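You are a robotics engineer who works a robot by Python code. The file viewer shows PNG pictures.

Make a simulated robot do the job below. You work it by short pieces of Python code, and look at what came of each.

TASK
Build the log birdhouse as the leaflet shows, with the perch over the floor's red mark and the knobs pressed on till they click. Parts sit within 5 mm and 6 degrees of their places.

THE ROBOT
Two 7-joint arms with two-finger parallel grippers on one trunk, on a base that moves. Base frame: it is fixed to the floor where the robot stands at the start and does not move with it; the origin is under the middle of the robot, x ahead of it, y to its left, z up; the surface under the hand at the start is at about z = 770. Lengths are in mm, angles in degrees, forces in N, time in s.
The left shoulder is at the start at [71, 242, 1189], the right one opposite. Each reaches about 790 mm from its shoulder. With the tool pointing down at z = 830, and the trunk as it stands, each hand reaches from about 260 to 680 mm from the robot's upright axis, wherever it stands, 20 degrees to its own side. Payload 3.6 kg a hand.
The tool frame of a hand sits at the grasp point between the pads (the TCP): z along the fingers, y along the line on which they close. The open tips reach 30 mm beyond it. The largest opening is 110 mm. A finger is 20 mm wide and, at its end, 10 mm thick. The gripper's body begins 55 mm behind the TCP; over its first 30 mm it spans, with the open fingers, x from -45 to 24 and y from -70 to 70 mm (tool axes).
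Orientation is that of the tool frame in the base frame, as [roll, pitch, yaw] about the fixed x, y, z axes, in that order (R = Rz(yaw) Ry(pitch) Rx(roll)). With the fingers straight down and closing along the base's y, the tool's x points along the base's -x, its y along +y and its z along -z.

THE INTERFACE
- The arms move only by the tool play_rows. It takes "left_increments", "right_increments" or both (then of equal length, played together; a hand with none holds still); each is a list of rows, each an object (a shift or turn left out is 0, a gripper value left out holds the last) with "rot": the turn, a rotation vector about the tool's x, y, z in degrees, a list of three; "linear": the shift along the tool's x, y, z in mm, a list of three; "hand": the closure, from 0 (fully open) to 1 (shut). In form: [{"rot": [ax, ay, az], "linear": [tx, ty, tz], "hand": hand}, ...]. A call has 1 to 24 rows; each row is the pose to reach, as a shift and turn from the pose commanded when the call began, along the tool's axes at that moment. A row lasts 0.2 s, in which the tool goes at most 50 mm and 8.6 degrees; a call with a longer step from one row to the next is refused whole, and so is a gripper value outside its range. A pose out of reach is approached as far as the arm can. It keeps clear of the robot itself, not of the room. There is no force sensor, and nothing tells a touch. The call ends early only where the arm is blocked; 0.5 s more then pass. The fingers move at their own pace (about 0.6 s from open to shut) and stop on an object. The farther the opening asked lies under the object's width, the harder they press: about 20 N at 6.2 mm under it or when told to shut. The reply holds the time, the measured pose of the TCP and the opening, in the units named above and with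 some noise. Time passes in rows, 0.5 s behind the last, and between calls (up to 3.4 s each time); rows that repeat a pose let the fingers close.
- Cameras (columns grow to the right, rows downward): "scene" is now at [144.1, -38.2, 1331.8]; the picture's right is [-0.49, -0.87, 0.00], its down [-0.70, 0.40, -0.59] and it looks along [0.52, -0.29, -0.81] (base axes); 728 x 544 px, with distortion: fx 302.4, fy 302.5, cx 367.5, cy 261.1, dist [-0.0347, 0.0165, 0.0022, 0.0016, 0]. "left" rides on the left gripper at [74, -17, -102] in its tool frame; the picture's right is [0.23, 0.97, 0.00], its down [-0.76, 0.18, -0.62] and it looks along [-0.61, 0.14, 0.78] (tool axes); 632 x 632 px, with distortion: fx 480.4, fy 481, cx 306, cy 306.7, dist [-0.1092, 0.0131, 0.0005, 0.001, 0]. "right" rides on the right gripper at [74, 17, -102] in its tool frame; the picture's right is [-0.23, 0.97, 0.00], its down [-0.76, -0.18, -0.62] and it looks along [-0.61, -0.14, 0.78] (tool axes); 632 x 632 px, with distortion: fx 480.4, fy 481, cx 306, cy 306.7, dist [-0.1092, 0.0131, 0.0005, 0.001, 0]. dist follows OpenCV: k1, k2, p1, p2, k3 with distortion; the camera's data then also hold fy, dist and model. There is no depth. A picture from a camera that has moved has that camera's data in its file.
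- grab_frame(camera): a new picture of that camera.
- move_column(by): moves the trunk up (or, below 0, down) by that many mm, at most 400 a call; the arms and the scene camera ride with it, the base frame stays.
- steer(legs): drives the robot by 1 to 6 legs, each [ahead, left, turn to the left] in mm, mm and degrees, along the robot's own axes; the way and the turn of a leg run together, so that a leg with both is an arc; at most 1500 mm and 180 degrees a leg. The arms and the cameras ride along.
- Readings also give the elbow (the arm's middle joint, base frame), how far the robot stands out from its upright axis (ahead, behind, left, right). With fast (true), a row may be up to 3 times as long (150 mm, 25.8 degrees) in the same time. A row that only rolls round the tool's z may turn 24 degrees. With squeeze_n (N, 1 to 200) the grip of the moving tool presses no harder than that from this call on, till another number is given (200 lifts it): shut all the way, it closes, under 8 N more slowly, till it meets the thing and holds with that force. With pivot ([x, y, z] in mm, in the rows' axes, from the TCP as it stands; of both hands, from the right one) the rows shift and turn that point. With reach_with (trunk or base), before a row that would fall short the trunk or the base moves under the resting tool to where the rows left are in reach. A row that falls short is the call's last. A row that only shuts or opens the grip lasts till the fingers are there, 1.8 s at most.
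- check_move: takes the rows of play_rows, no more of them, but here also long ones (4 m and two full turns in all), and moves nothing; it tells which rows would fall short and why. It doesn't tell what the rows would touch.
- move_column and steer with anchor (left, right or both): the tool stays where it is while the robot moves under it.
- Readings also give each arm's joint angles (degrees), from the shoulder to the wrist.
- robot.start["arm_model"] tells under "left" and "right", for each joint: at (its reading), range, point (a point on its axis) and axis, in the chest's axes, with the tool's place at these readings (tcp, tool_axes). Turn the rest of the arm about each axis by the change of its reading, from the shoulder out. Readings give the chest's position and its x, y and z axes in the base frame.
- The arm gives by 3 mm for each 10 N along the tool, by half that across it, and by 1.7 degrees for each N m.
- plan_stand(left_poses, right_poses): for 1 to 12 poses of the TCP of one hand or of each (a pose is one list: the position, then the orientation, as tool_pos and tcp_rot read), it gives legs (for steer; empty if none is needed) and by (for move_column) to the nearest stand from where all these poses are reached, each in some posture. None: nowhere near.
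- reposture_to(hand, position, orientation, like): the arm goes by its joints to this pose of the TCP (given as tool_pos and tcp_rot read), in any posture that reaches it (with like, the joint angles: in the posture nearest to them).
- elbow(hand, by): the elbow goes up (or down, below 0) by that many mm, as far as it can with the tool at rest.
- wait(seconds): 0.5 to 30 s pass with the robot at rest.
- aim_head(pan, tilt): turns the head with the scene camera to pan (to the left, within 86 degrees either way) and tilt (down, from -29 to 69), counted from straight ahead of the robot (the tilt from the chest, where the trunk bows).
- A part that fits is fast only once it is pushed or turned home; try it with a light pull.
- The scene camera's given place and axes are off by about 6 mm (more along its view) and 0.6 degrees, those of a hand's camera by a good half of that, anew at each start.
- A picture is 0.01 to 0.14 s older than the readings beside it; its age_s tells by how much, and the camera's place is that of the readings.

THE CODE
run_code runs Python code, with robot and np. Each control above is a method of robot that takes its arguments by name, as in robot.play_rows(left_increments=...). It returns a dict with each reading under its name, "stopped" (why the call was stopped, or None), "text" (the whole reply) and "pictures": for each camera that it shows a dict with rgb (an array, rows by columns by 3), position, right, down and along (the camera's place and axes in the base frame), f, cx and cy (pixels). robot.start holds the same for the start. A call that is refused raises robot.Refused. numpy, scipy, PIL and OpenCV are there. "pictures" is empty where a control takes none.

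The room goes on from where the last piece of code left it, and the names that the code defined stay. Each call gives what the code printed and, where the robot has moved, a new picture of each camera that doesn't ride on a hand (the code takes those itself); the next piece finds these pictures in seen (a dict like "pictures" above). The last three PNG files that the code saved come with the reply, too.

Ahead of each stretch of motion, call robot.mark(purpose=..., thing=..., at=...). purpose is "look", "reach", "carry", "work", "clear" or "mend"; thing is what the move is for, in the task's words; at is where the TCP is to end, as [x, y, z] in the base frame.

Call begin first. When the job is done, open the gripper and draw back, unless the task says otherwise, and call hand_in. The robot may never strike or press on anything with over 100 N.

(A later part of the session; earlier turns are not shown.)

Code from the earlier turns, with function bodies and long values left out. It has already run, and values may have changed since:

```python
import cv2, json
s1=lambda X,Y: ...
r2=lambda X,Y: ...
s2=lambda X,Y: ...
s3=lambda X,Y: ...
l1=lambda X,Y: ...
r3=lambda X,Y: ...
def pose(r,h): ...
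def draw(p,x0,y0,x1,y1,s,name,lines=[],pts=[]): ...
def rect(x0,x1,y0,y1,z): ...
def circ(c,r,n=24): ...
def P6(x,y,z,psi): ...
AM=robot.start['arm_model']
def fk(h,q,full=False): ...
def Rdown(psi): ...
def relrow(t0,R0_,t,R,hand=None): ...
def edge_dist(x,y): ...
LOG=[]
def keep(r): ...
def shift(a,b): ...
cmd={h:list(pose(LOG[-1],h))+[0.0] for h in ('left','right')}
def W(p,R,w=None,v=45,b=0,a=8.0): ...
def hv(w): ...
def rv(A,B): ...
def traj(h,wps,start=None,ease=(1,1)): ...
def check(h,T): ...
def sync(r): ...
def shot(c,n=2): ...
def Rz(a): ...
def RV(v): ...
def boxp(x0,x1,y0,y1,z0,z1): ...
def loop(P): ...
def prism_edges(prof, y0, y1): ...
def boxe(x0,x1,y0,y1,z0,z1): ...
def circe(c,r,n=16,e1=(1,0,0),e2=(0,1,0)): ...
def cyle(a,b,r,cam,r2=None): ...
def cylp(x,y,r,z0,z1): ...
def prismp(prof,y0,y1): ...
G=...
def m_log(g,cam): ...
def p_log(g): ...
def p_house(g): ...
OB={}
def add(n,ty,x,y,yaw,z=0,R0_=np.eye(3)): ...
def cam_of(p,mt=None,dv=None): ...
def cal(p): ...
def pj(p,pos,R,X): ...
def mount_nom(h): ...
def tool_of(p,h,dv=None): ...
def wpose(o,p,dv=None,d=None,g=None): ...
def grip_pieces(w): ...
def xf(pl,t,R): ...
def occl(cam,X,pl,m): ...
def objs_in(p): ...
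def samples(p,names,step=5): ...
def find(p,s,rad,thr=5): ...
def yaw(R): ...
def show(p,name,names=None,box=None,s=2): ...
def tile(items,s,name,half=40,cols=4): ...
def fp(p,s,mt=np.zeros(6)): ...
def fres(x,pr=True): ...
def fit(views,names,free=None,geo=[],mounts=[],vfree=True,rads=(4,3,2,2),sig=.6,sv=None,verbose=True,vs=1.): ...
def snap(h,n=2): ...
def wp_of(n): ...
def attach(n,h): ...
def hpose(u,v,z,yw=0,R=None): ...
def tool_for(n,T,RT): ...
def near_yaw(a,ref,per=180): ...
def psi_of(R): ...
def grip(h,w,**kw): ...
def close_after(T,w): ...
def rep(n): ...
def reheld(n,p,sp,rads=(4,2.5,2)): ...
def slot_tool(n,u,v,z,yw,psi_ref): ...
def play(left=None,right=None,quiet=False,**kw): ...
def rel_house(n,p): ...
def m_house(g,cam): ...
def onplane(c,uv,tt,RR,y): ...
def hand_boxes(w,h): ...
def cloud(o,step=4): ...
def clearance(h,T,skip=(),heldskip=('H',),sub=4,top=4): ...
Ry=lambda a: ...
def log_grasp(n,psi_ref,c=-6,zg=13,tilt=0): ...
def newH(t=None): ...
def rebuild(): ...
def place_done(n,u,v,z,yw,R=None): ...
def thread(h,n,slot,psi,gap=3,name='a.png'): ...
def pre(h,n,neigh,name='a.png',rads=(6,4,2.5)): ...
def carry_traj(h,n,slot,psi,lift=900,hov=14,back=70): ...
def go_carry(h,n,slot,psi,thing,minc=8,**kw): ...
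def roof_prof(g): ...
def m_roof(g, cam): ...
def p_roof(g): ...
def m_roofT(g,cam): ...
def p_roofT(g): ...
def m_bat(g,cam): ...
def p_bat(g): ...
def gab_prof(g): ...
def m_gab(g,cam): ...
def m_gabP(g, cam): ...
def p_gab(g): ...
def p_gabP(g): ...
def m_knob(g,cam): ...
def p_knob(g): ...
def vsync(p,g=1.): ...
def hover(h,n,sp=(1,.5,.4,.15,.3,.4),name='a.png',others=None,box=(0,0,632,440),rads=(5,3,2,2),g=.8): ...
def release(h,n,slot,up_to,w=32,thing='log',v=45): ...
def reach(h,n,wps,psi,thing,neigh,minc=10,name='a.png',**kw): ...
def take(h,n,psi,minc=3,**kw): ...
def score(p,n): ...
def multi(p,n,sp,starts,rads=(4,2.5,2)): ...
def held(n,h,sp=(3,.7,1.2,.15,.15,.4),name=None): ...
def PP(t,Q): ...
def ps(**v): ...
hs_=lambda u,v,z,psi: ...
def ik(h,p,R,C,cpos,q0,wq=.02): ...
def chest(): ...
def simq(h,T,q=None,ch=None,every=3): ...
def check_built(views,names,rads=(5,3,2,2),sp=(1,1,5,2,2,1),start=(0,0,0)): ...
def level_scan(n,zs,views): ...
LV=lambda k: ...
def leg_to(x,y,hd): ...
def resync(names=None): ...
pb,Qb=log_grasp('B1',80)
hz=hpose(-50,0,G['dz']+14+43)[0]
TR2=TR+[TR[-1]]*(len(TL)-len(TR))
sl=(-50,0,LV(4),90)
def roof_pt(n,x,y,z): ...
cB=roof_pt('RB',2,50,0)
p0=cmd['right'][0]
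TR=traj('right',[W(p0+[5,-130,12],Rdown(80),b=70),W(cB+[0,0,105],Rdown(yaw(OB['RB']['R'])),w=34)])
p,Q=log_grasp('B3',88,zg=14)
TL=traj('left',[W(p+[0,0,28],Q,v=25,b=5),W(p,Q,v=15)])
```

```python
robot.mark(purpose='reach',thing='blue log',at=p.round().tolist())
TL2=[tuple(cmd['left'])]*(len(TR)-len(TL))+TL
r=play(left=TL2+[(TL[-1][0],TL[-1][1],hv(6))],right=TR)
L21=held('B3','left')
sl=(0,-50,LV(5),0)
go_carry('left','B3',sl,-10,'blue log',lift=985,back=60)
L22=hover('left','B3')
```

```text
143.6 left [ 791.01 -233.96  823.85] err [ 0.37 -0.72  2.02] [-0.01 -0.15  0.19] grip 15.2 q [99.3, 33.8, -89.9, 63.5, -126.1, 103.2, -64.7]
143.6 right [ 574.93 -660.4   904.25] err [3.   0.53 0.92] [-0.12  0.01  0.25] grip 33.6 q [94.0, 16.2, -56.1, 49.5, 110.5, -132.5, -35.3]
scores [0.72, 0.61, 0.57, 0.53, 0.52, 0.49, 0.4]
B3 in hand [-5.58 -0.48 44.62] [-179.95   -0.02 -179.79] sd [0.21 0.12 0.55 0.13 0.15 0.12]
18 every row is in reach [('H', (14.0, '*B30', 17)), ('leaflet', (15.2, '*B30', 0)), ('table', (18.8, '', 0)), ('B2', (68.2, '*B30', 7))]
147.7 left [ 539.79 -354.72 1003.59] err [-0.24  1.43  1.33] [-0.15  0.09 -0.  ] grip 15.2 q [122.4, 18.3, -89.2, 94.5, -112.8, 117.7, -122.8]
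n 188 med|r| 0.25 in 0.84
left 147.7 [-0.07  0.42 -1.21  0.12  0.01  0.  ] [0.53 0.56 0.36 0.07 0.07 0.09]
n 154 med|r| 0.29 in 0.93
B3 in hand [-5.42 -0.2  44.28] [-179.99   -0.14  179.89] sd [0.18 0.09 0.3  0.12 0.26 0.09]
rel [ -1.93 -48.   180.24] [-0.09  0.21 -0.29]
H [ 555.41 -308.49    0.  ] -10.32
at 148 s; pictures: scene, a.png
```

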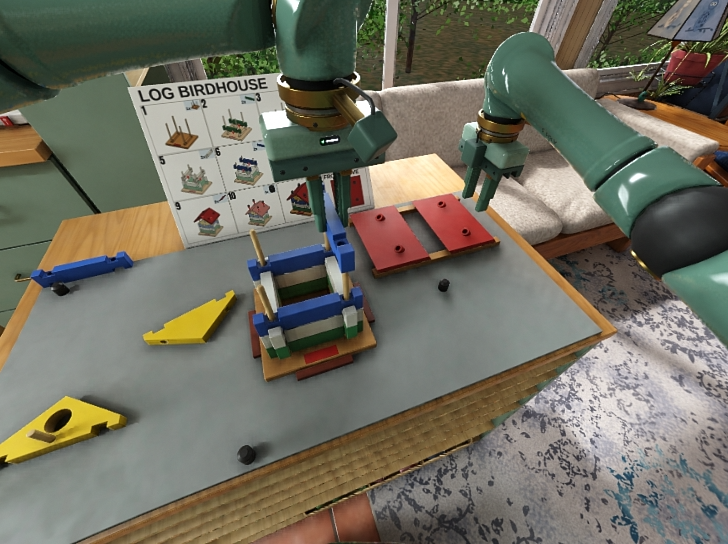

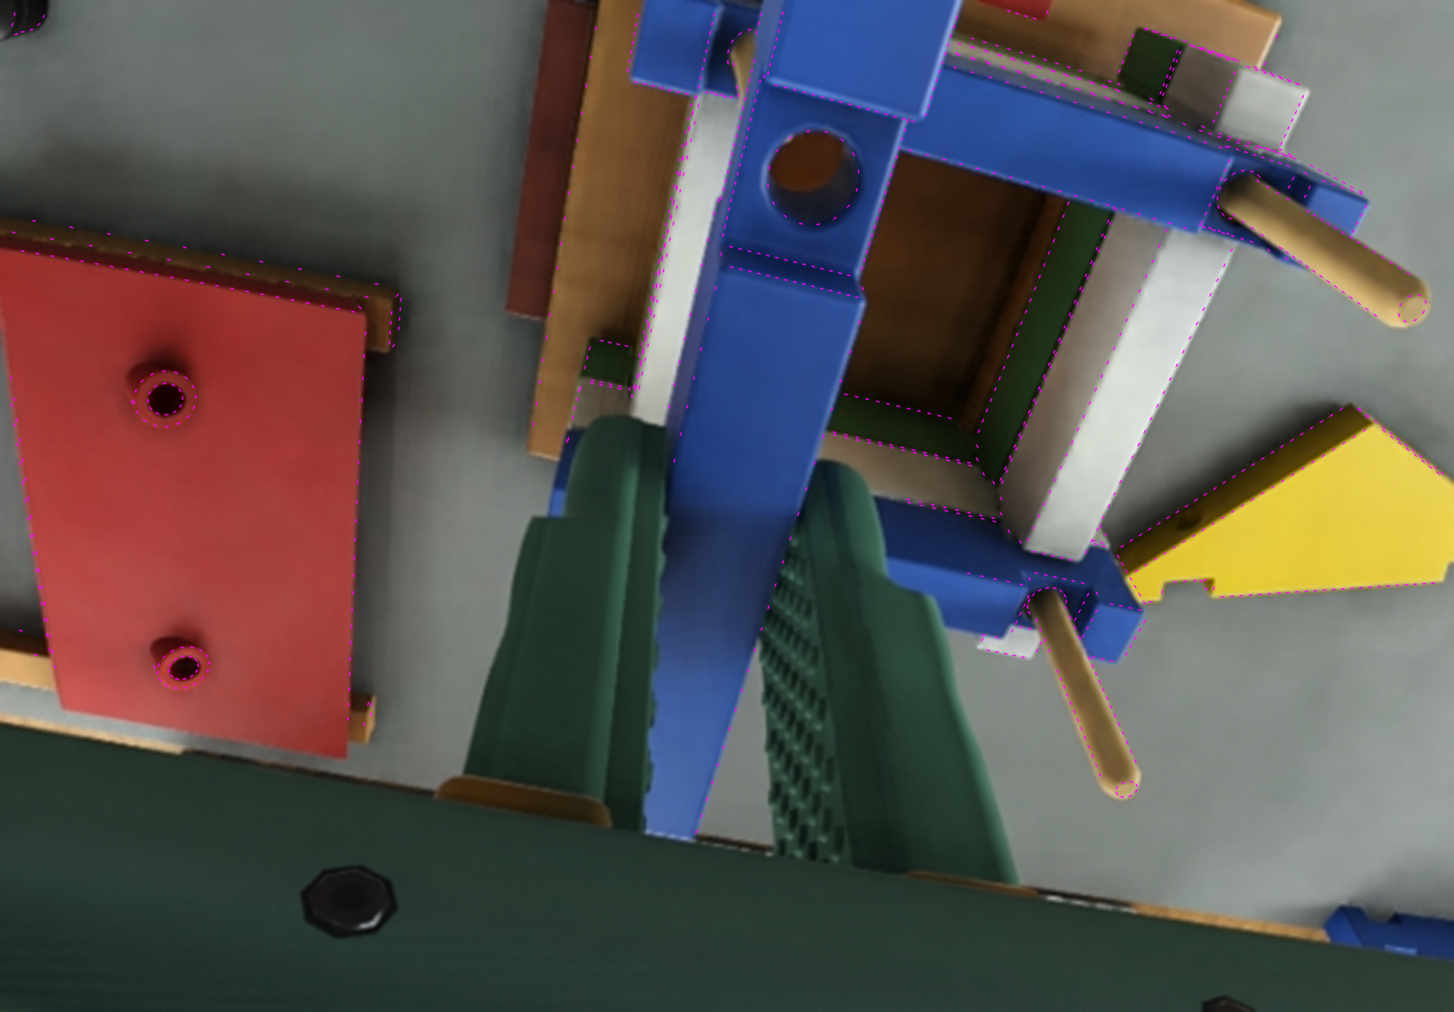

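```python
L23=thread('left','B3',sl,-10,gap=2.5,name='b.png')
r=release('left','B3',sl,990,thing='blue log')
p,Q=log_grasp('B4',80); p0=cmd['left'][0]
L24=reach('left','B4',[W(p0+[110,190,15],Rdown(40),b=90),W(p+[0,0,55],Q,w=32)],80,'blue log',['K4'])
```

```text
149.1 left [ 543.1  -356.68  962.63] err [ 2.05 -0.2   0.72] [-0.06 -0.2  -0.18] grip 15.2 q [118.0, 18.7, -90.7, 96.7, -115.2, 113.5, -119.4]
n 167 med|r| 0.2 in 0.86
left 149.1 [-1.21 -0.52 -0.51  0.08  0.13  0.03] [0.53 0.5  0.43 0.06 0.07 0.09]
n 150 med|r| 0.19 in 0.97
B3 in hand [-4.97 -0.21 44.1 ] [-179.97   -0.77  179.76] sd [0.33 0.12 0.53 0.18 0.57 0.13]
rel [  0.02 -49.81 140.04] [ 0.05  0.56 -0.1 ]
H [ 555.51 -309.14    0.  ] -10.24
moved in hand 0.49 0.64 offset [0.47 0.19 0.05]
[('B1', (1.1, '*B33', 2)), ('B2', (1.1, '*B33', 2))]
150.2 left [ 542.37 -356.96  917.45] err [1.15 0.2  0.84] [-0.24 -0.29 -0.23] grip 15.2 q [113.2, 19.2, -92.8, 98.7, -118.1, 109.0, -115.9]
151.8 left [ 543.26 -358.05  993.67] err [ 2.04 -0.9   3.67] [-0.2  -0.31  0.32] grip 31.9 q [122.2, 18.1, -90.6, 94.7, -112.5, 115.5, -121.0]
14 every row is in reach [('H', (19.9, 'f2', 1)), ('B4', (37.8, 'f2', 13)), ('K4', (46.5, 'f1', 13)), ('leaflet', (57.4, 'cam', 13))]
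155.6 left [849.85   8.94 877.51] err [ 0.42 -2.82  1.67] [ 0.23  0.06 -0.09] grip 31.9 q [110.0, 60.9, -96.8, 64.8, -122.4, 108.0, -99.9]
n 240 med|r| 0.34 in 0.76
left 155.6 [-0.49 -0.37  0.58  0.01 -0.03  0.02] [0.44 0.47 0.42 0.11 0.1  0.12]
B4 [850.34  18.38   0.  ] 80.67 moved [-0.08  0.69  0.  ]
at 156 s; pictures: scene, b.png, a.png
```

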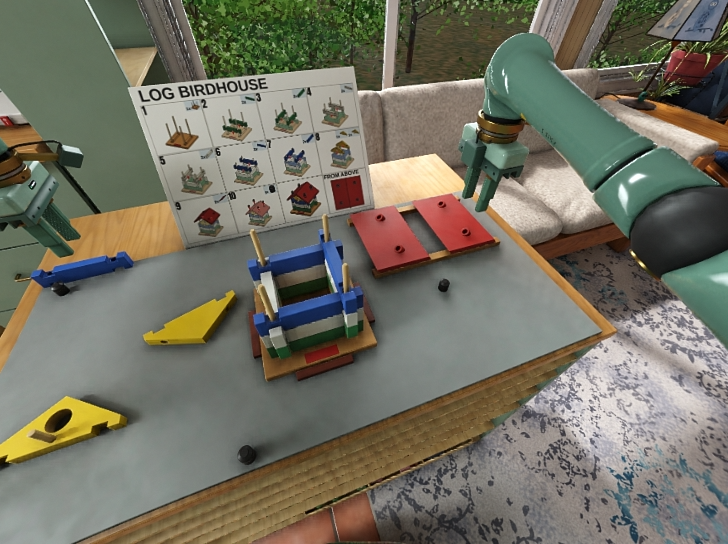

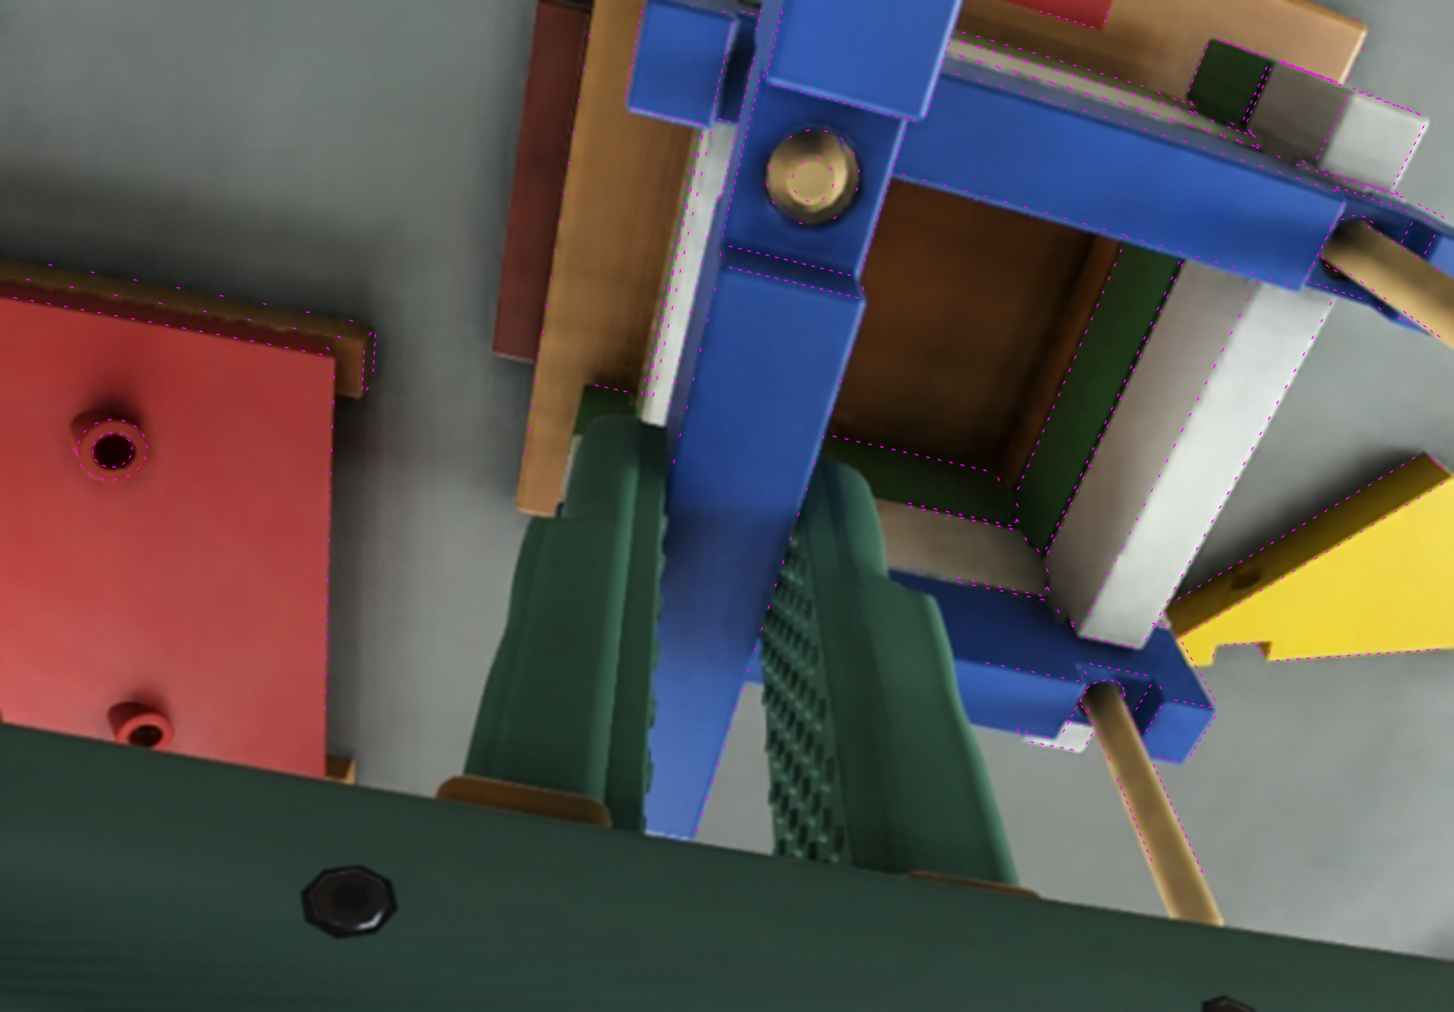

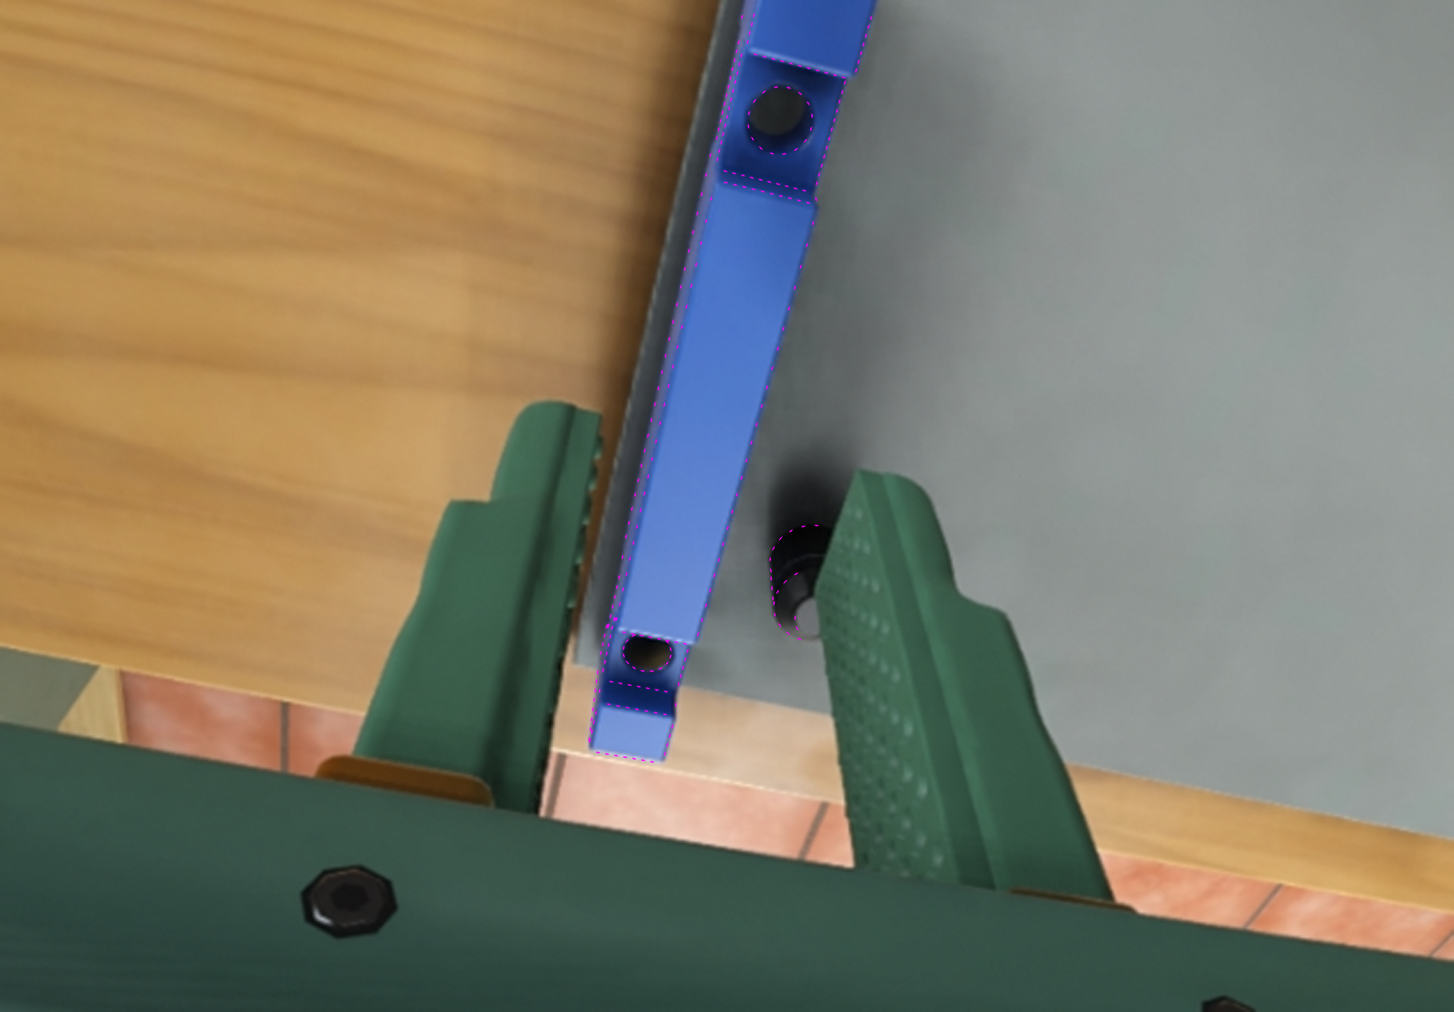

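```python
L25=take('left','B4',80)
sl=(0,50,LV(5),0)
go_carry('left','B4',sl,-10,'blue log',lift=930,back=130)
L26=hover('left','B4')
```

```text
4 [ -0.02   3.87 -57.26] [('B4', (8.0, 'f3', 3)), ('table', (13.0, '', 3)), ('K4', (22.3, 'f3', 3)), ('leaflet', (59.4, 'cam', 0))]
157.3 left [849.91  13.48 820.07] err [ 0.55  1.02 -0.77] [-0.02 -0.15  0.22] grip 15.2 q [101.5, 61.1, -94.8, 63.8, -119.1, 98.4, -96.0]
scores [0.73, 0.61, 0.59, 0.57, 0.53, 0.5, 0.42]
B4 in hand [-4.51 -0.42 40.93] [ 180.     -0.04 -179.66] sd [0.19 0.11 0.56 0.13 0.15 0.1 ]
17 every row is in reach [('H', (14.0, '*B42', 16)), ('K4', (15.7, '*B42', 1)), ('table', (18.0, '', 0)), ('leaflet', (59.8, 'cam', 2))]
161.7 left [ 563.01 -255.85  997.88] err [ 3.01  2.89 -0.68] [-0.37 -0.26 -0.  ] grip 15.2 q [122.8, 37.1, -88.6, 111.9, -113.1, 118.8, -123.8]
n 158 med|r| 0.16 in 0.89
left 161.7 [-0.96  0.16 -0.96  0.02  0.09  0.  ] [0.51 0.53 0.47 0.08 0.08 0.08]
n 157 med|r| 0.23 in 0.9
B4 in hand [-4.38 -0.19 40.52] [ 179.98   -0.17 -180.  ] sd [0.17 0.09 0.29 0.12 0.26 0.09]
rel [  0.59  53.87 178.47] [-0.34 -0.1   0.45]
H [ 556.06 -309.73    0.  ] -10.35
at 162 s; pictures: scene, a.png
```

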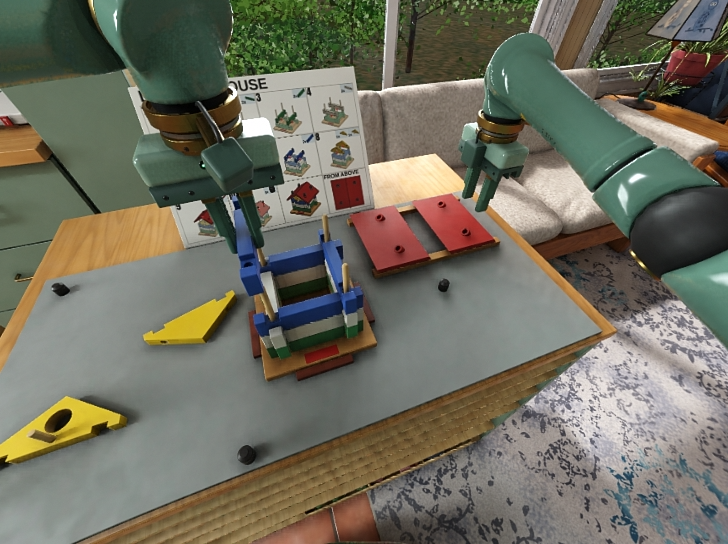

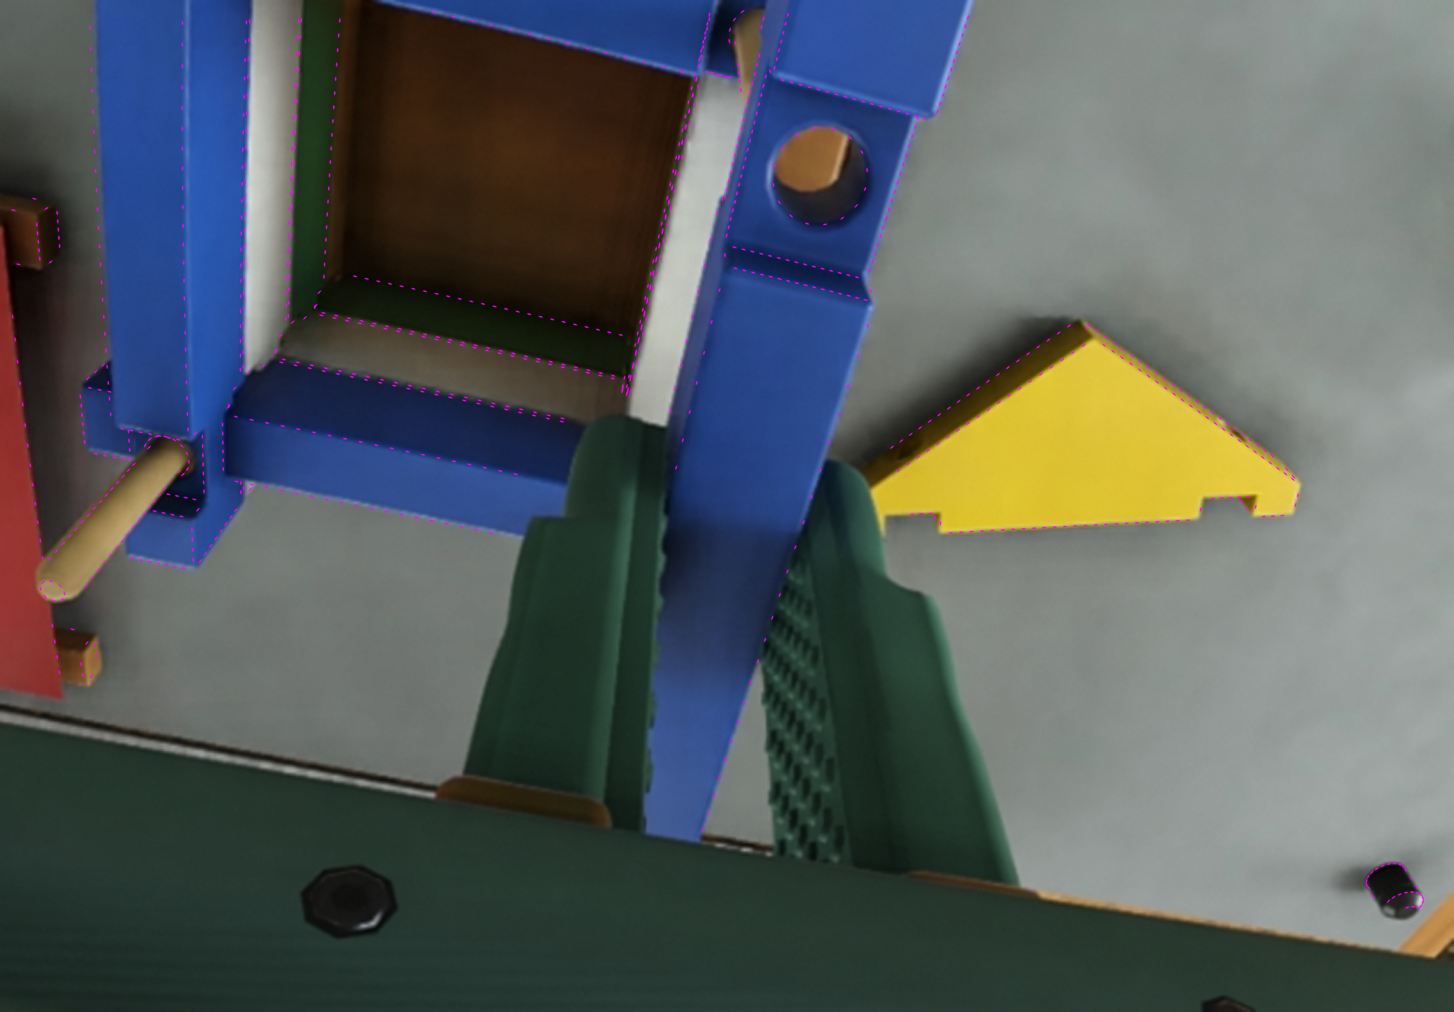

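```python
L27=thread('left','B4',sl,-10,gap=2.5,name='b.png')
r=release('left','B4',sl,990,thing='blue log')
L28=hover('left',None)
print(LOG[-1]['chest position'],LOG[-1]['stands out'],LOG[-1]['left_elbow'])
```

```text
163.1 left [ 561.77 -260.46  960.86] err [ 1.12 -0.9   2.71] [ 0.04 -0.1   0.12] grip 15.2 q [118.3, 36.9, -90.2, 113.7, -115.6, 114.9, -120.7]
n 151 med|r| 0.18 in 0.9
left 163.1 [-1.38  0.45 -1.01 -0.01  0.13  0.03] [0.48 0.5  0.63 0.09 0.09 0.08]
n 154 med|r| 0.22 in 0.92
B4 in hand [-3.93 -0.18 40.17] [-179.94   -0.76  179.89] sd [0.32 0.12 0.52 0.18 0.56 0.13]
rel [ -0.68  49.87 141.68] [0.11 0.62 0.41]
H [ 555.7 -310.     0. ] -10.49
moved in hand 0.57 0.6 offset [-0.23 -0.13  1.53]
[('B1', (1.1, '*B43', 2)), ('B2', (1.1, '*B43', 2))]
164.1 left [ 561.01 -259.97  913.63] err [ 0.6  -0.13  0.79] [ 0.01 -0.    0.29] grip 15.2 q [112.8, 37.4, -92.5, 115.5, -119.3, 109.9, -117.4]
165.6 left [ 561.73 -261.27  991.98] err [ 1.33 -1.43  1.98] [-0.12 -0.12 -0.14] grip 32.2 q [122.5, 36.1, -89.6, 111.6, -112.8, 117.5, -123.5]
n 200 med|r| 0.24 in 0.84
left 165.6 [-1.13  0.14 -1.45  0.05  0.11  0.01] [0.48 0.45 0.43 0.06 0.08 0.08]
H [ 555.7  -309.72    0.  ] -10.45
[173.6, -185.8, 1075.6] [735.0, 326.0, 482.0, 366.0] [612.5, 0.0, 1143.3]
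at 166 s; pictures: scene, b.png, a.png
```

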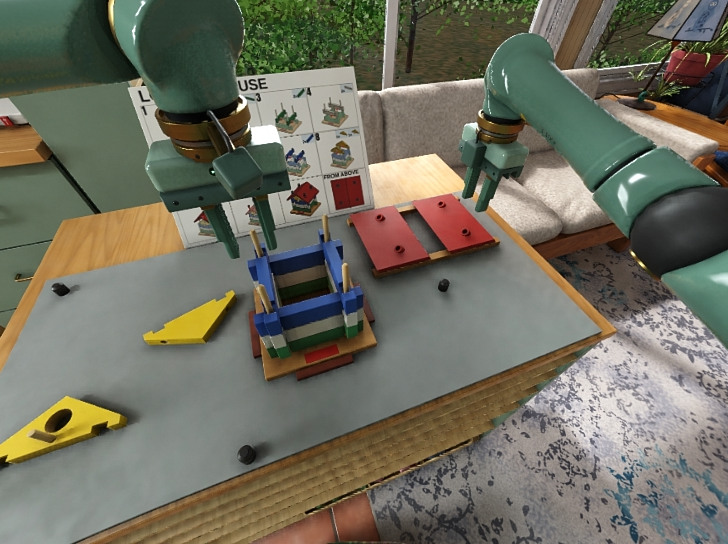

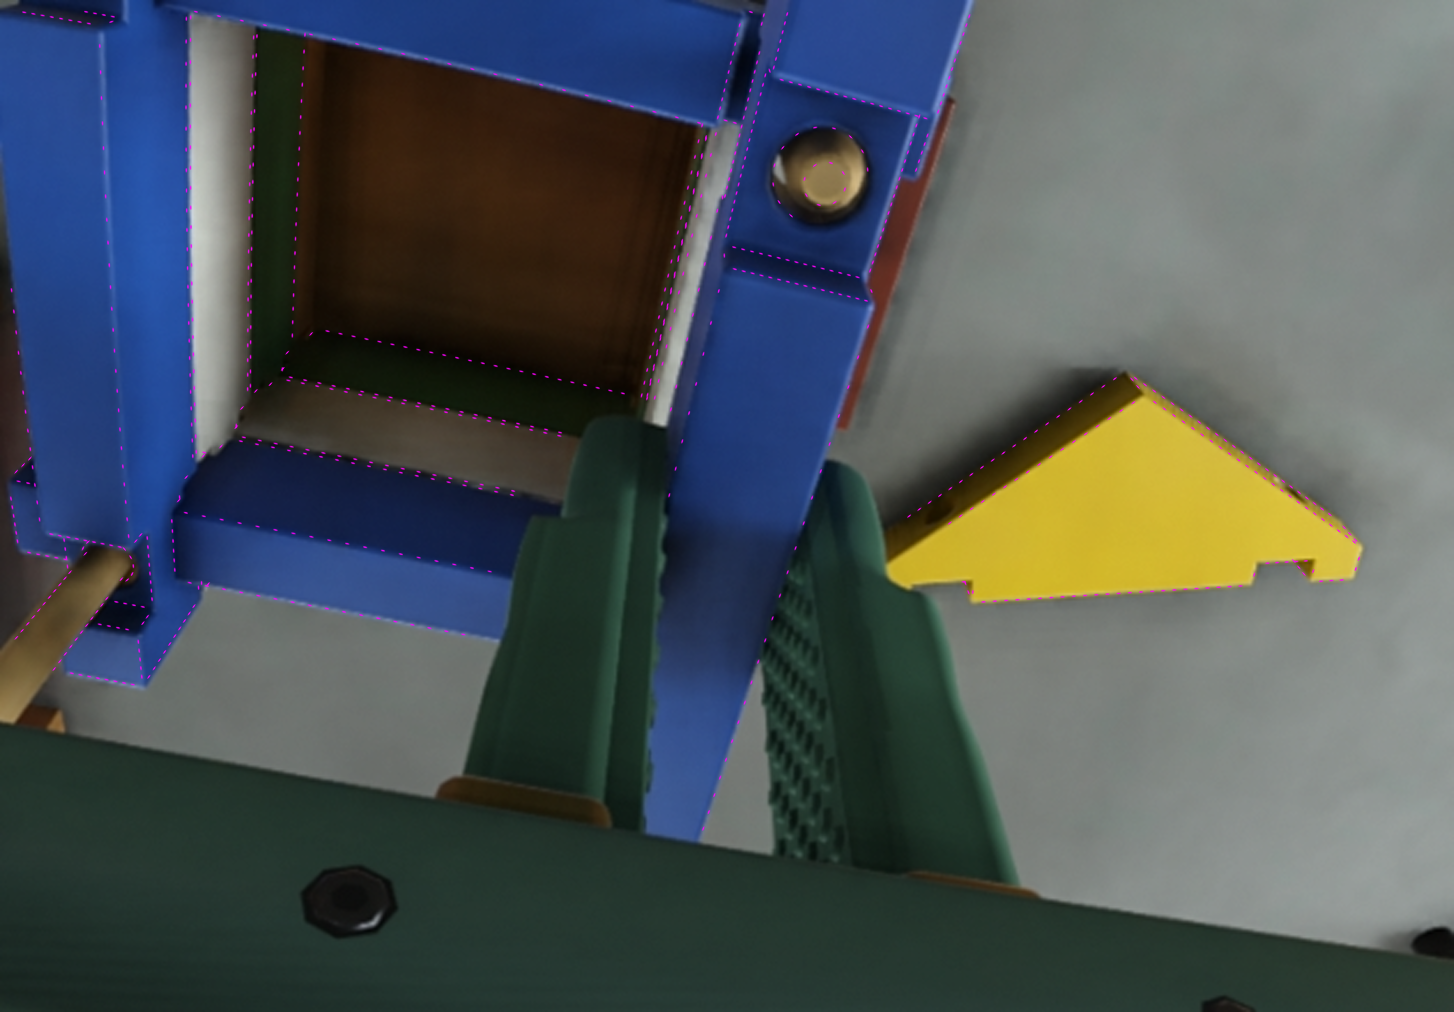

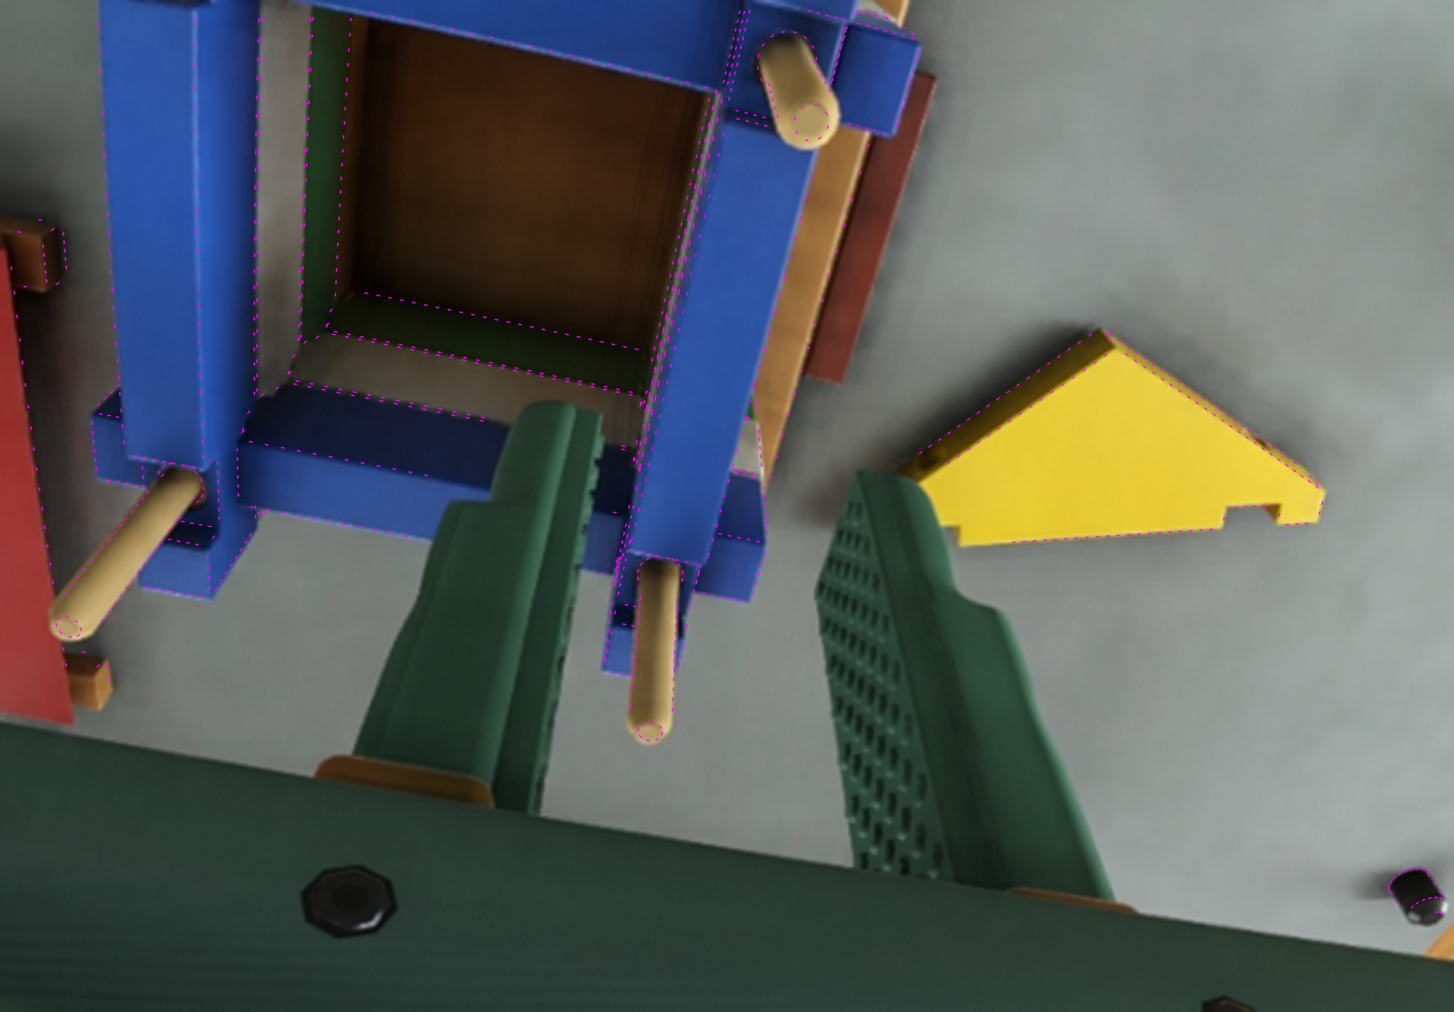

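```python
def gab_tool(s,c=-3,tau=0,depth=6):
    Q=np.c_[[-s,0,0],[0,0,s],[0,1,0]].astype(float); Q=RV([0,0,tau])@Q
    return np.array([0,depth,30.5])-Q[:,0]*c-30*Q[:,2],Q
def gab_pick(n,s,**kw):
    t,R=wp_of(n); a,Q=gab_tool(s,**kw); return t+R@a,R@Q
def gab_place(u,z,s,**kw):
    t,R=hpose(u,0,z,-90); a,Q=gab_tool(s,**kw); return t+R@a,R@Q
for n,u in(('YB',50),('YF',-50)):
    for s in(1,-1):
        p,Q=gab_pick(n,s); t,Qp=gab_place(u,176,s); t2,_=gab_place(u,137 if u>0 else 118,s)
        print(n,s,'psi',round(psi_of(Q)),p.round(),t.round(),'turn',np.degrees(rv(Q,Qp)).round())
        print('   ',check('left',[(p+[0,0,60],Q,0),(p,Q,0),(p+[0,0,170],Q,0),(t+[0,0,15],Qp,0),(t2,Qp,0)]))
        print('   ',ps(left_poses=[PP(p,Q),PP(t,Qp),PP(t2,Qp)]),ps(left_poses=[PP(t,Qp),PP(t2,Qp)]))
```

```text
YB 1 psi 98 [ 625. -145.  810.] [ 582. -311.  984.] turn [ -19.  117. -117.]
    left hand would fall short: row 5 (row 5: joint 2, 3, 5 at its end (1 is at the shoulder); short by 19.0 mm and 0.0 degrees; another posture of the arm reaches the last pose; with reach_with the robot looks for a place from which the rows are in reach)
    ([], 0.0, (90, -156, -30), 301) ([], 0.0, (90, -156, -30), 301)
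YB -1 psi -82 [ 624. -139.  810.] [ 581. -317.  984.] turn [  19. -117. -117.]
    left hand would fall short: row 1, 2, 3, 4, 5 (row 1: joint 7 at its end (1 is at the shoulder); short by 56.0 mm and 23.0 degrees; another posture of the arm reaches the last pose; with reach_with the robot looks for a place from which the rows are in reach)
    ([], 0.0, (90, -156, -30), 301) ([], 0.0, (90, -156, -30), 301)
YF 1 psi -100 [566.  36. 810.] [ 483. -293.  984.] turn [-90.  -0.   0.]
    left hand would fall short: row 1, 2, 3, 4, 5 (row 1: joint 3, 7 at its end (1 is at the shoulder); short by 153.0 mm and 43.0 degrees; the last pose is in reach with the trunk moved by 100.0 mm; with reach_with the robot looks for a place from which the rows are in reach)
    ([[-75.0, 0.0, 0.0]], 0.0, (25, -118, -30), 372) ([[-75.0, 0.0, 0.0]], 0.0, (25, -118, -30), 372)
YF -1 psi 80 [565.  30. 810.] [ 482. -299.  984.] turn [90.  0.  0.]
    left hand would fall short: row 4, 5 (row 4: joint 4 at its end (1 is at the shoulder); short by 308.0 mm and 91.0 degrees; the last pose is in reach with the trunk moved by 100.0 mm; with reach_with the robot looks for a place from which the rows are in reach)
    ([[-75.0, 0.0, 0.0]], 0.0, (25, -118, -30), 372) ([[-75.0, 0.0, 0.0]], 0.0, (25, -118, -30), 372)
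at 166 s; pictures: scene
```

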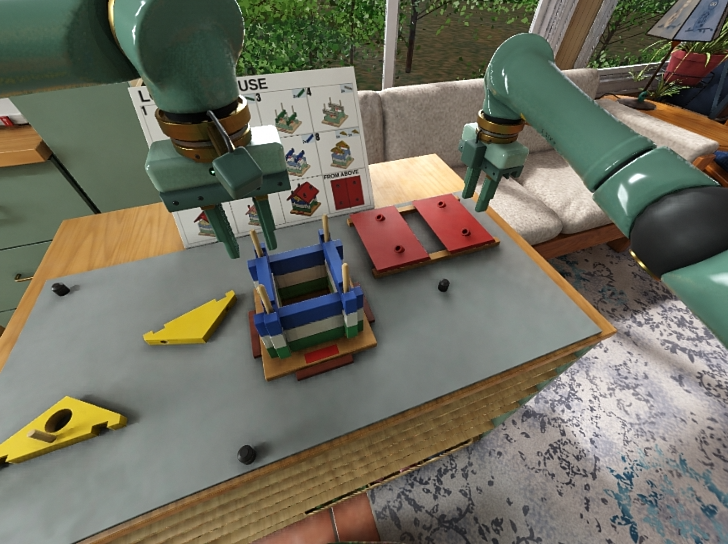

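```python
def chest_at(x,y,hd,col):
    f=-col/120.; pos=np.array([39.3+48.2*f,17.5,1196-120.4*f]); R=Rz(hd)@RV([0,7.6+7.3*f,0])@RV([-1,0,0])
    return R,Rz(hd)@pos+[x,y,0]
print(chest_at(89.7,-155.9,-30.3,-120),chest())
rng=np.random.default_rng(0)
def fkJ(h,q):
    m=AM[h]; R=np.eye(3); t=np.zeros(3); ax=[];pt=[]
    if '_a' not in m: m['_a']=np.array(m['axis'])/np.linalg.norm(m['axis'],axis=1)[:,None]; m['_p']=np.array(m['point']); m['_T']=np.array(m['tool_axes']).T; U,_,V=np.linalg.svd(m['_T']); m['_T']=U@V
    for i in range(7):
        a=m['_a'][i];p=m['_p'][i]; ax.append(R@a);pt.append(R@p+t); th_=np.radians(q[i]-m['at'][i]); Kx=np.array([[0,-a[2],a[1]],[a[2],0,-a[0]],[-a[1],a[0],0]])
        Ri=np.eye(3)+np.sin(th_)*Kx+(1-np.cos(th_))*Kx@Kx; t=t+R@(p-Ri@p); R=R@Ri
    P=R@np.array(m['tcp'])+t; ax=np.array(ax);pt=np.array(pt)
    return P,R@m['_T'],np.r_[np.cross(ax,P-pt).T,200*ax.T],pt
def ikq(h,p,R,ch,q,n=40,center=0.):
    C,cp_=ch; pc=C.T@(p-cp_); Rc_=C.T@R; lo,hi=np.array(AM[h]['range']).T; q=np.array(q,float)
    for it in range(n):
        P,A,J,pt=fkJ(h,q); e=np.r_[pc-P,200*cv2.Rodrigues(Rc_@A.T)[0].ravel()]; ne=np.linalg.norm(e)
        if ne<.3 and (center==0 or it>3): break
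        Ji=J.T@np.linalg.inv(J@J.T+25*np.eye(6)); dq=np.degrees(Ji@(e*min(1,80/ne)))
        if center and it<=3:
            g=1/(q-lo+3)**2-1/(hi-q+3)**2; nv=np.linalg.svd(J)[2][-1]; dq+=nv*np.clip(center*3000*(nv@g),-2,2)
        q=np.clip(q+dq,lo,hi)
    return q,ne,C@pt[3]+cp_
def margin(h,q): lo,hi=np.array(AM[h]['range']).T; return float(np.minimum(q-lo,hi-q).min())
def sols(h,p,R,ch,n=60):
    lo,hi=np.array(AM[h]['range']).T; out=[]
    for i in range(n):
        q,e,el=ikq(h,p,R,ch,lo+(hi-lo)*rng.random(7))
        if e<.5:
            for k in range(8): 
                q2,e2,el2=ikq(h,p,R,ch,q,center=1)
                if e2<.5: q,el=q2,el2
            if not any(np.abs(q-o[0]).max()<25 for o in out): out.append((q,el))
    return sorted(out,key=lambda o:-margin(h,o[0]))
for st in [(89.7,-155.9,-30.3,-120),(89.7,-155.9,-30.3,0),(25,-118,-30.3,-120),(40,-170,-15,0)]:
    print('STAND',st)
    for n,u,s in(('YB',50,1),('YF',-50,-1)):
        t,Qp=gab_place(u,150,s)
        for q,el in sols('left',t,Qp,chest_at(*st),40)[:4]: print(' ',n,q.round(),'m',round(margin('left',q)),'elbow',el.round())
```

```text
(array([[ 0.83,  0.5 ,  0.23],
       [-0.49,  0.87, -0.11],
       [-0.26, -0.02,  0.97]]), array([ 174.08, -184.94, 1075.6 ])) (array([[ 0.83,  0.51,  0.23],
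       [-0.49,  0.86, -0.12],
       [-0.26, -0.02,  0.97]]), array([ 173.6, -185.8, 1075.6]))
STAND (89.7, -155.9, -30.3, -120)
  YB [ 29.  -1. -48. 127. -37. -97. -18.] m 17 elbow [377. -59. 769.]
  YB [ 46.  11. -62. 127.  79. 125.  99.] m 17 elbow [474. -44. 806.]
  YB [ 136.  -10. -139.  127.  109. -150.  132.] m 8 elbow [ 511. -183. 1206.]
  YF [ 10. -10. -59. 131. -61. -90. 157.] m 13 elbow [262. -52. 765.]
  YF [ 26.  -2. -68. 131.  60. 117. -87.] m 13 elbow [354. -58. 765.]
STAND (89.7, -155.9, -30.3, 0)
  YB [  50.   19.  -83.  105.   -1. -127.   42.] m 37 elbow [485.  -2. 965.]
  YB [ 25.  10. -55. 105. -38. -94.  10.] m 33 elbow [379.   5. 897.]
  YB [ 18.   4. -46. 105.  84.  82. 135.] m 27 elbow [334.  -4. 885.]
  YB [ 100.   -2. -141.  105.   89. -158.  126.] m 6 elbow [ 525. -143. 1180.]
  YF [ 27.  11. -74. 113.  67. 123. -60.] m 31 elbow [381.   5. 898.]
  YF [  35.   13.  -82.  112.  -13. -136. -143.] m 28 elbow [417.  -5. 916.]
STAND (25, -118, -30.3, -120)
  YB [ 47.   7. -52. 114.  94. 106. 111.] m 30 elbow [412. -27. 813.]
  YB [ 42.   3. -46. 114. -27. -98.  -9.] m 26 elbow [380. -37. 798.]
  YB [ 121.    7. -129.  114.   82. -148.  103.] m 16 elbow [ 519.  -86. 1137.]
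  YF [ 22. -11. -50. 123. -50. -89. 158.] m 12 elbow [252. -49. 770.]
  YF [ 136.  -17. -134.  123.  118. -152.  -46.] m 6 elbow [ 418. -171. 1203.]
  YF [ 134.  -14. -133.  123.  159.  161.   -4.] m 3 elbow [ 432. -166. 1194.]
STAND (40, -170, -15, 0)
  YB [  77.    4. -111.   88.   20. -117.   60.] m 27 elbow [ 442.  -14. 1071.]
  YB [ 39.   2. -63.  88. -33. -82.  12.] m 25 elbow [328.   3. 931.]
  YB [ 51.   6. -78.  88. 105.  95. 148.] m 24 elbow [375.  12. 965.]
  YB [ 100.  -13. -143.   88.  156.  118. -168.] m 4 elbow [ 431.  -97. 1182.]
  YF [ 50.   7. -91. 102.  90. 122. -46.] m 30 elbow [369.  15. 959.]
  YF [  59.    6.  -99.  102.    9. -132. -129.] m 29 elbow [397.   4. 990.]
  YF [ 25.   1. -65. 102.  86.  89. -45.] m 24 elbow [259.  15. 895.]
  YF [  84.   -4. -124.  102.   61. -158.  -81.] m 6 elbow [ 438.  -56. 1100.]
at 166 s; pictures: none, as the robot has not moved
```

```python
ch0=chest_at(89.7,-155.9,-30.3,0)
for n,ss in(('YB',(1,-1)),('YF',(1,-1))):
    for s in ss:
        p,Q=gab_pick(n,s); print(n,s,'pick')
        for q,el in sols('left',p,Q,ch0,40)[:5]: print('   ',q.round(),'m',round(margin('left',q)),'elbow',el.round())
        t,Qp=gab_place(50 if n=='YB' else -50,170,s); print(n,s,'place')
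        for q,el in sols('left',t,Qp,ch0,40)[:5]: print('   ',q.round(),'m',round(margin('left',q)),'elbow',el.round())
```

```text
YB 1 pick
    [  70.   49.  -87.   97. -138.   90.  -28.] m 26 elbow [ 553.  123. 1081.]
    [  37.   35.  -36.   97.   88. -126. -154.] m 18 elbow [481. 104. 967.]
    [  27.   -7.   10.   97.  105.  152. -129.] m 12 elbow [366. -57. 907.]
    [  30.  -17.   21.   97.   32. -144.  161.] m 6 elbow [ 349. -104.  922.]
YB 1 place
    [  37.   16.  -67.  108.  -20. -112.   22.] m 36 elbow [440.   4. 928.]
    [ 48.  19. -78. 108.  88. 125. 128.] m 36 elbow [480.  -1. 960.]
    [  57.   20.  -88.  108.   12. -137.   51.] m 27 elbow [509. -11. 993.]
    [ 18.   2. -44. 108. -48. -82.  -3.] m 25 elbow [330. -11. 886.]
    [ 105.   -4. -142.  108.   91. -155.  126.] m 5 elbow [ 521. -149. 1206.]
YB -1 pick
    [  47.   44.  -54.   98.   91. -111.   26.] m 46 elbow [ 512.  127. 1010.]
    [ 64.  50. -79.  98.  94. -95.  25.] m 46 elbow [ 544.  131. 1066.]
    [  67.   50.  -84.   98. -140.   92.  150.] m 22 elbow [ 548.  130. 1076.]
    [  27.   -9.   13.   98.   48. -152.   -5.] m 12 elbow [360. -66. 908.]
    [ 27.  -9.  13.  98. 102. 152.  49.] m 12 elbow [360. -65. 908.]
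YB -1 place
    [ 28.  10. -56. 107.  86.  98. -51.] m 33 elbow [391.  -3. 903.]
    [  49.   18.  -79.  107.   -3. -126. -143.] m 29 elbow [482.  -8. 963.]
    [  7. -13. -30. 107. -67. -58. 164.] m 8 elbow [245. -51. 890.]
YF 1 pick
    [  71.   82. -100.  120. -135.   73.  135.] m 24 elbow [ 478.  270. 1146.]
    [  -5.   57.   -5.  120.   88. -111.   -6.] m 24 elbow [ 392.  267. 1013.]
    [ 26.  80. -51. 120.  86. -82.  -5.] m 24 elbow [ 459.  279. 1116.]
    [ 51.  82. -79. 120.  86. -76.  -5.] m 24 elbow [ 471.  274. 1135.]
    [-52. 120.   7. 120.  81. -42.   0.] m 14 elbow [ 537.  197. 1239.]
YF 1 place
    [  16.    7.  -63.  116.  -44. -105.    8.] m 28 elbow [325.  13. 882.]
    [  33.   13.  -78.  116.  -17. -133.   30.] m 28 elbow [409.  -1. 911.]
    [ 25.  10. -71. 117.  68. 120. 117.] m 27 elbow [372.   8. 894.]
YF -1 pick
    [  69.   81.  -98.  120. -136.   74.  -44.] m 24 elbow [ 480.  267. 1143.]
    [  17.   77.  -39.  120. -144.   87.  -55.] m 20 elbow [ 452.  278. 1098.]
    [  -2.   26.   13.  120.  148.  150. -129.] m 14 elbow [327. 168. 909.]
    [ -53.  122.    7.  120. -121.   40.  -19.] m 13 elbow [ 542.  187. 1242.]
    [104. -14. 138. 120. -54. -55.  13.] m 9 elbow [ 507. -166. 1205.]
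YF -1 place
    [ 26.   9. -71. 115.  68. 120. -63.] m 29 elbow [372.   2. 895.]
    [ 10.   1. -57. 115.  70.  94. -55.] m 24 elbow [283.   6. 878.]
    [  35.   12.  -79.  115.  -15. -135. -148.] m 24 elbow [414.  -8. 915.]
    [ -9. -15. -41. 115. -81. -60. 169.] m 3 elbow [161. -20. 902.]
at 166 s; pictures: none, as the robot has not moved
```

```python
GK=dict(c=-3.5,depth=5.5)
p,Q=gab_pick('YB',1,**GK); p0=cmd['left'][0]
T=traj('left',[W(p0+[50,105,8],Rdown(75),b=50),W(p+[0,0,50],Q,w=80)]); print(len(T),p,check('left',T+[(p,Q,0)]),clearance('left',T),clearance('left',T+[(p,Q,hv(80))]))
```

```text
15 [ 625.18 -145.64  810.34] every row is in reach [('H', (19.0, 'f2', 3)), ('YB', (36.5, 'f1', 14)), ('B1', (49.1, 'body', 14)), ('B4', (50.3, 'cam', 14))] [('table', (2.5, '', 15)), ('YB', (9.5, 'f4', 15)), ('B2', (16.3, 'cam', 15)), ('B4', (17.0, 'cam', 15))]
at 166 s; pictures: scene
```

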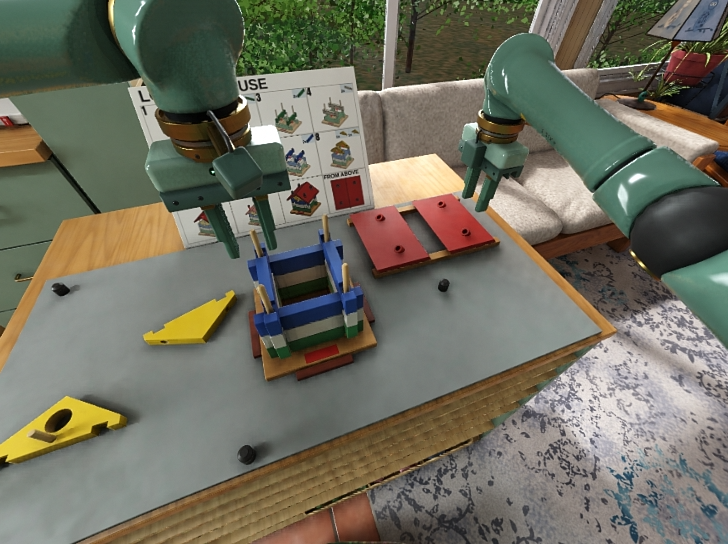

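```python
robot.mark(purpose='reach',thing='plain gable',at=p.round().tolist())
r=play(left=T)
L29=pre('left','YB',['YF','K2x','H'])
p,Q=gab_pick('YB',1,**GK); T=traj('left',[W(p+[0,0,22],Q,v=25,b=5),W(p,Q,v=12)]); print(len(T),p-cmd['left'][0],clearance('left',T))
```

```text
169.1 left [ 627.01 -143.66  859.67] err [ 1.83  1.98 -0.67] [0.23 0.18 0.1 ] grip 80.0 q [99.4, 60.5, -86.4, 119.8, -129.5, 111.2, -28.7]
n 134 med|r| 0.14 in 0.99
left 169.1 [-0.26 -1.36 -0.05 -0.06  0.02  0.03] [0.92 0.44 0.31 0.1  0.11 0.12]
YB [ 655.63 -138.84    8.  ] 97.91 moved [ 0.7  -0.79  0.  ]
4 [ -0.78  -1.35 -49.21] [('table', (2.5, '', 3)), ('YB', (9.4, 'f1', 1)), ('B2', (16.3, 'cam', 3)), ('B4', (16.7, 'cam', 2))]
at 169 s; pictures: scene, a.png
```

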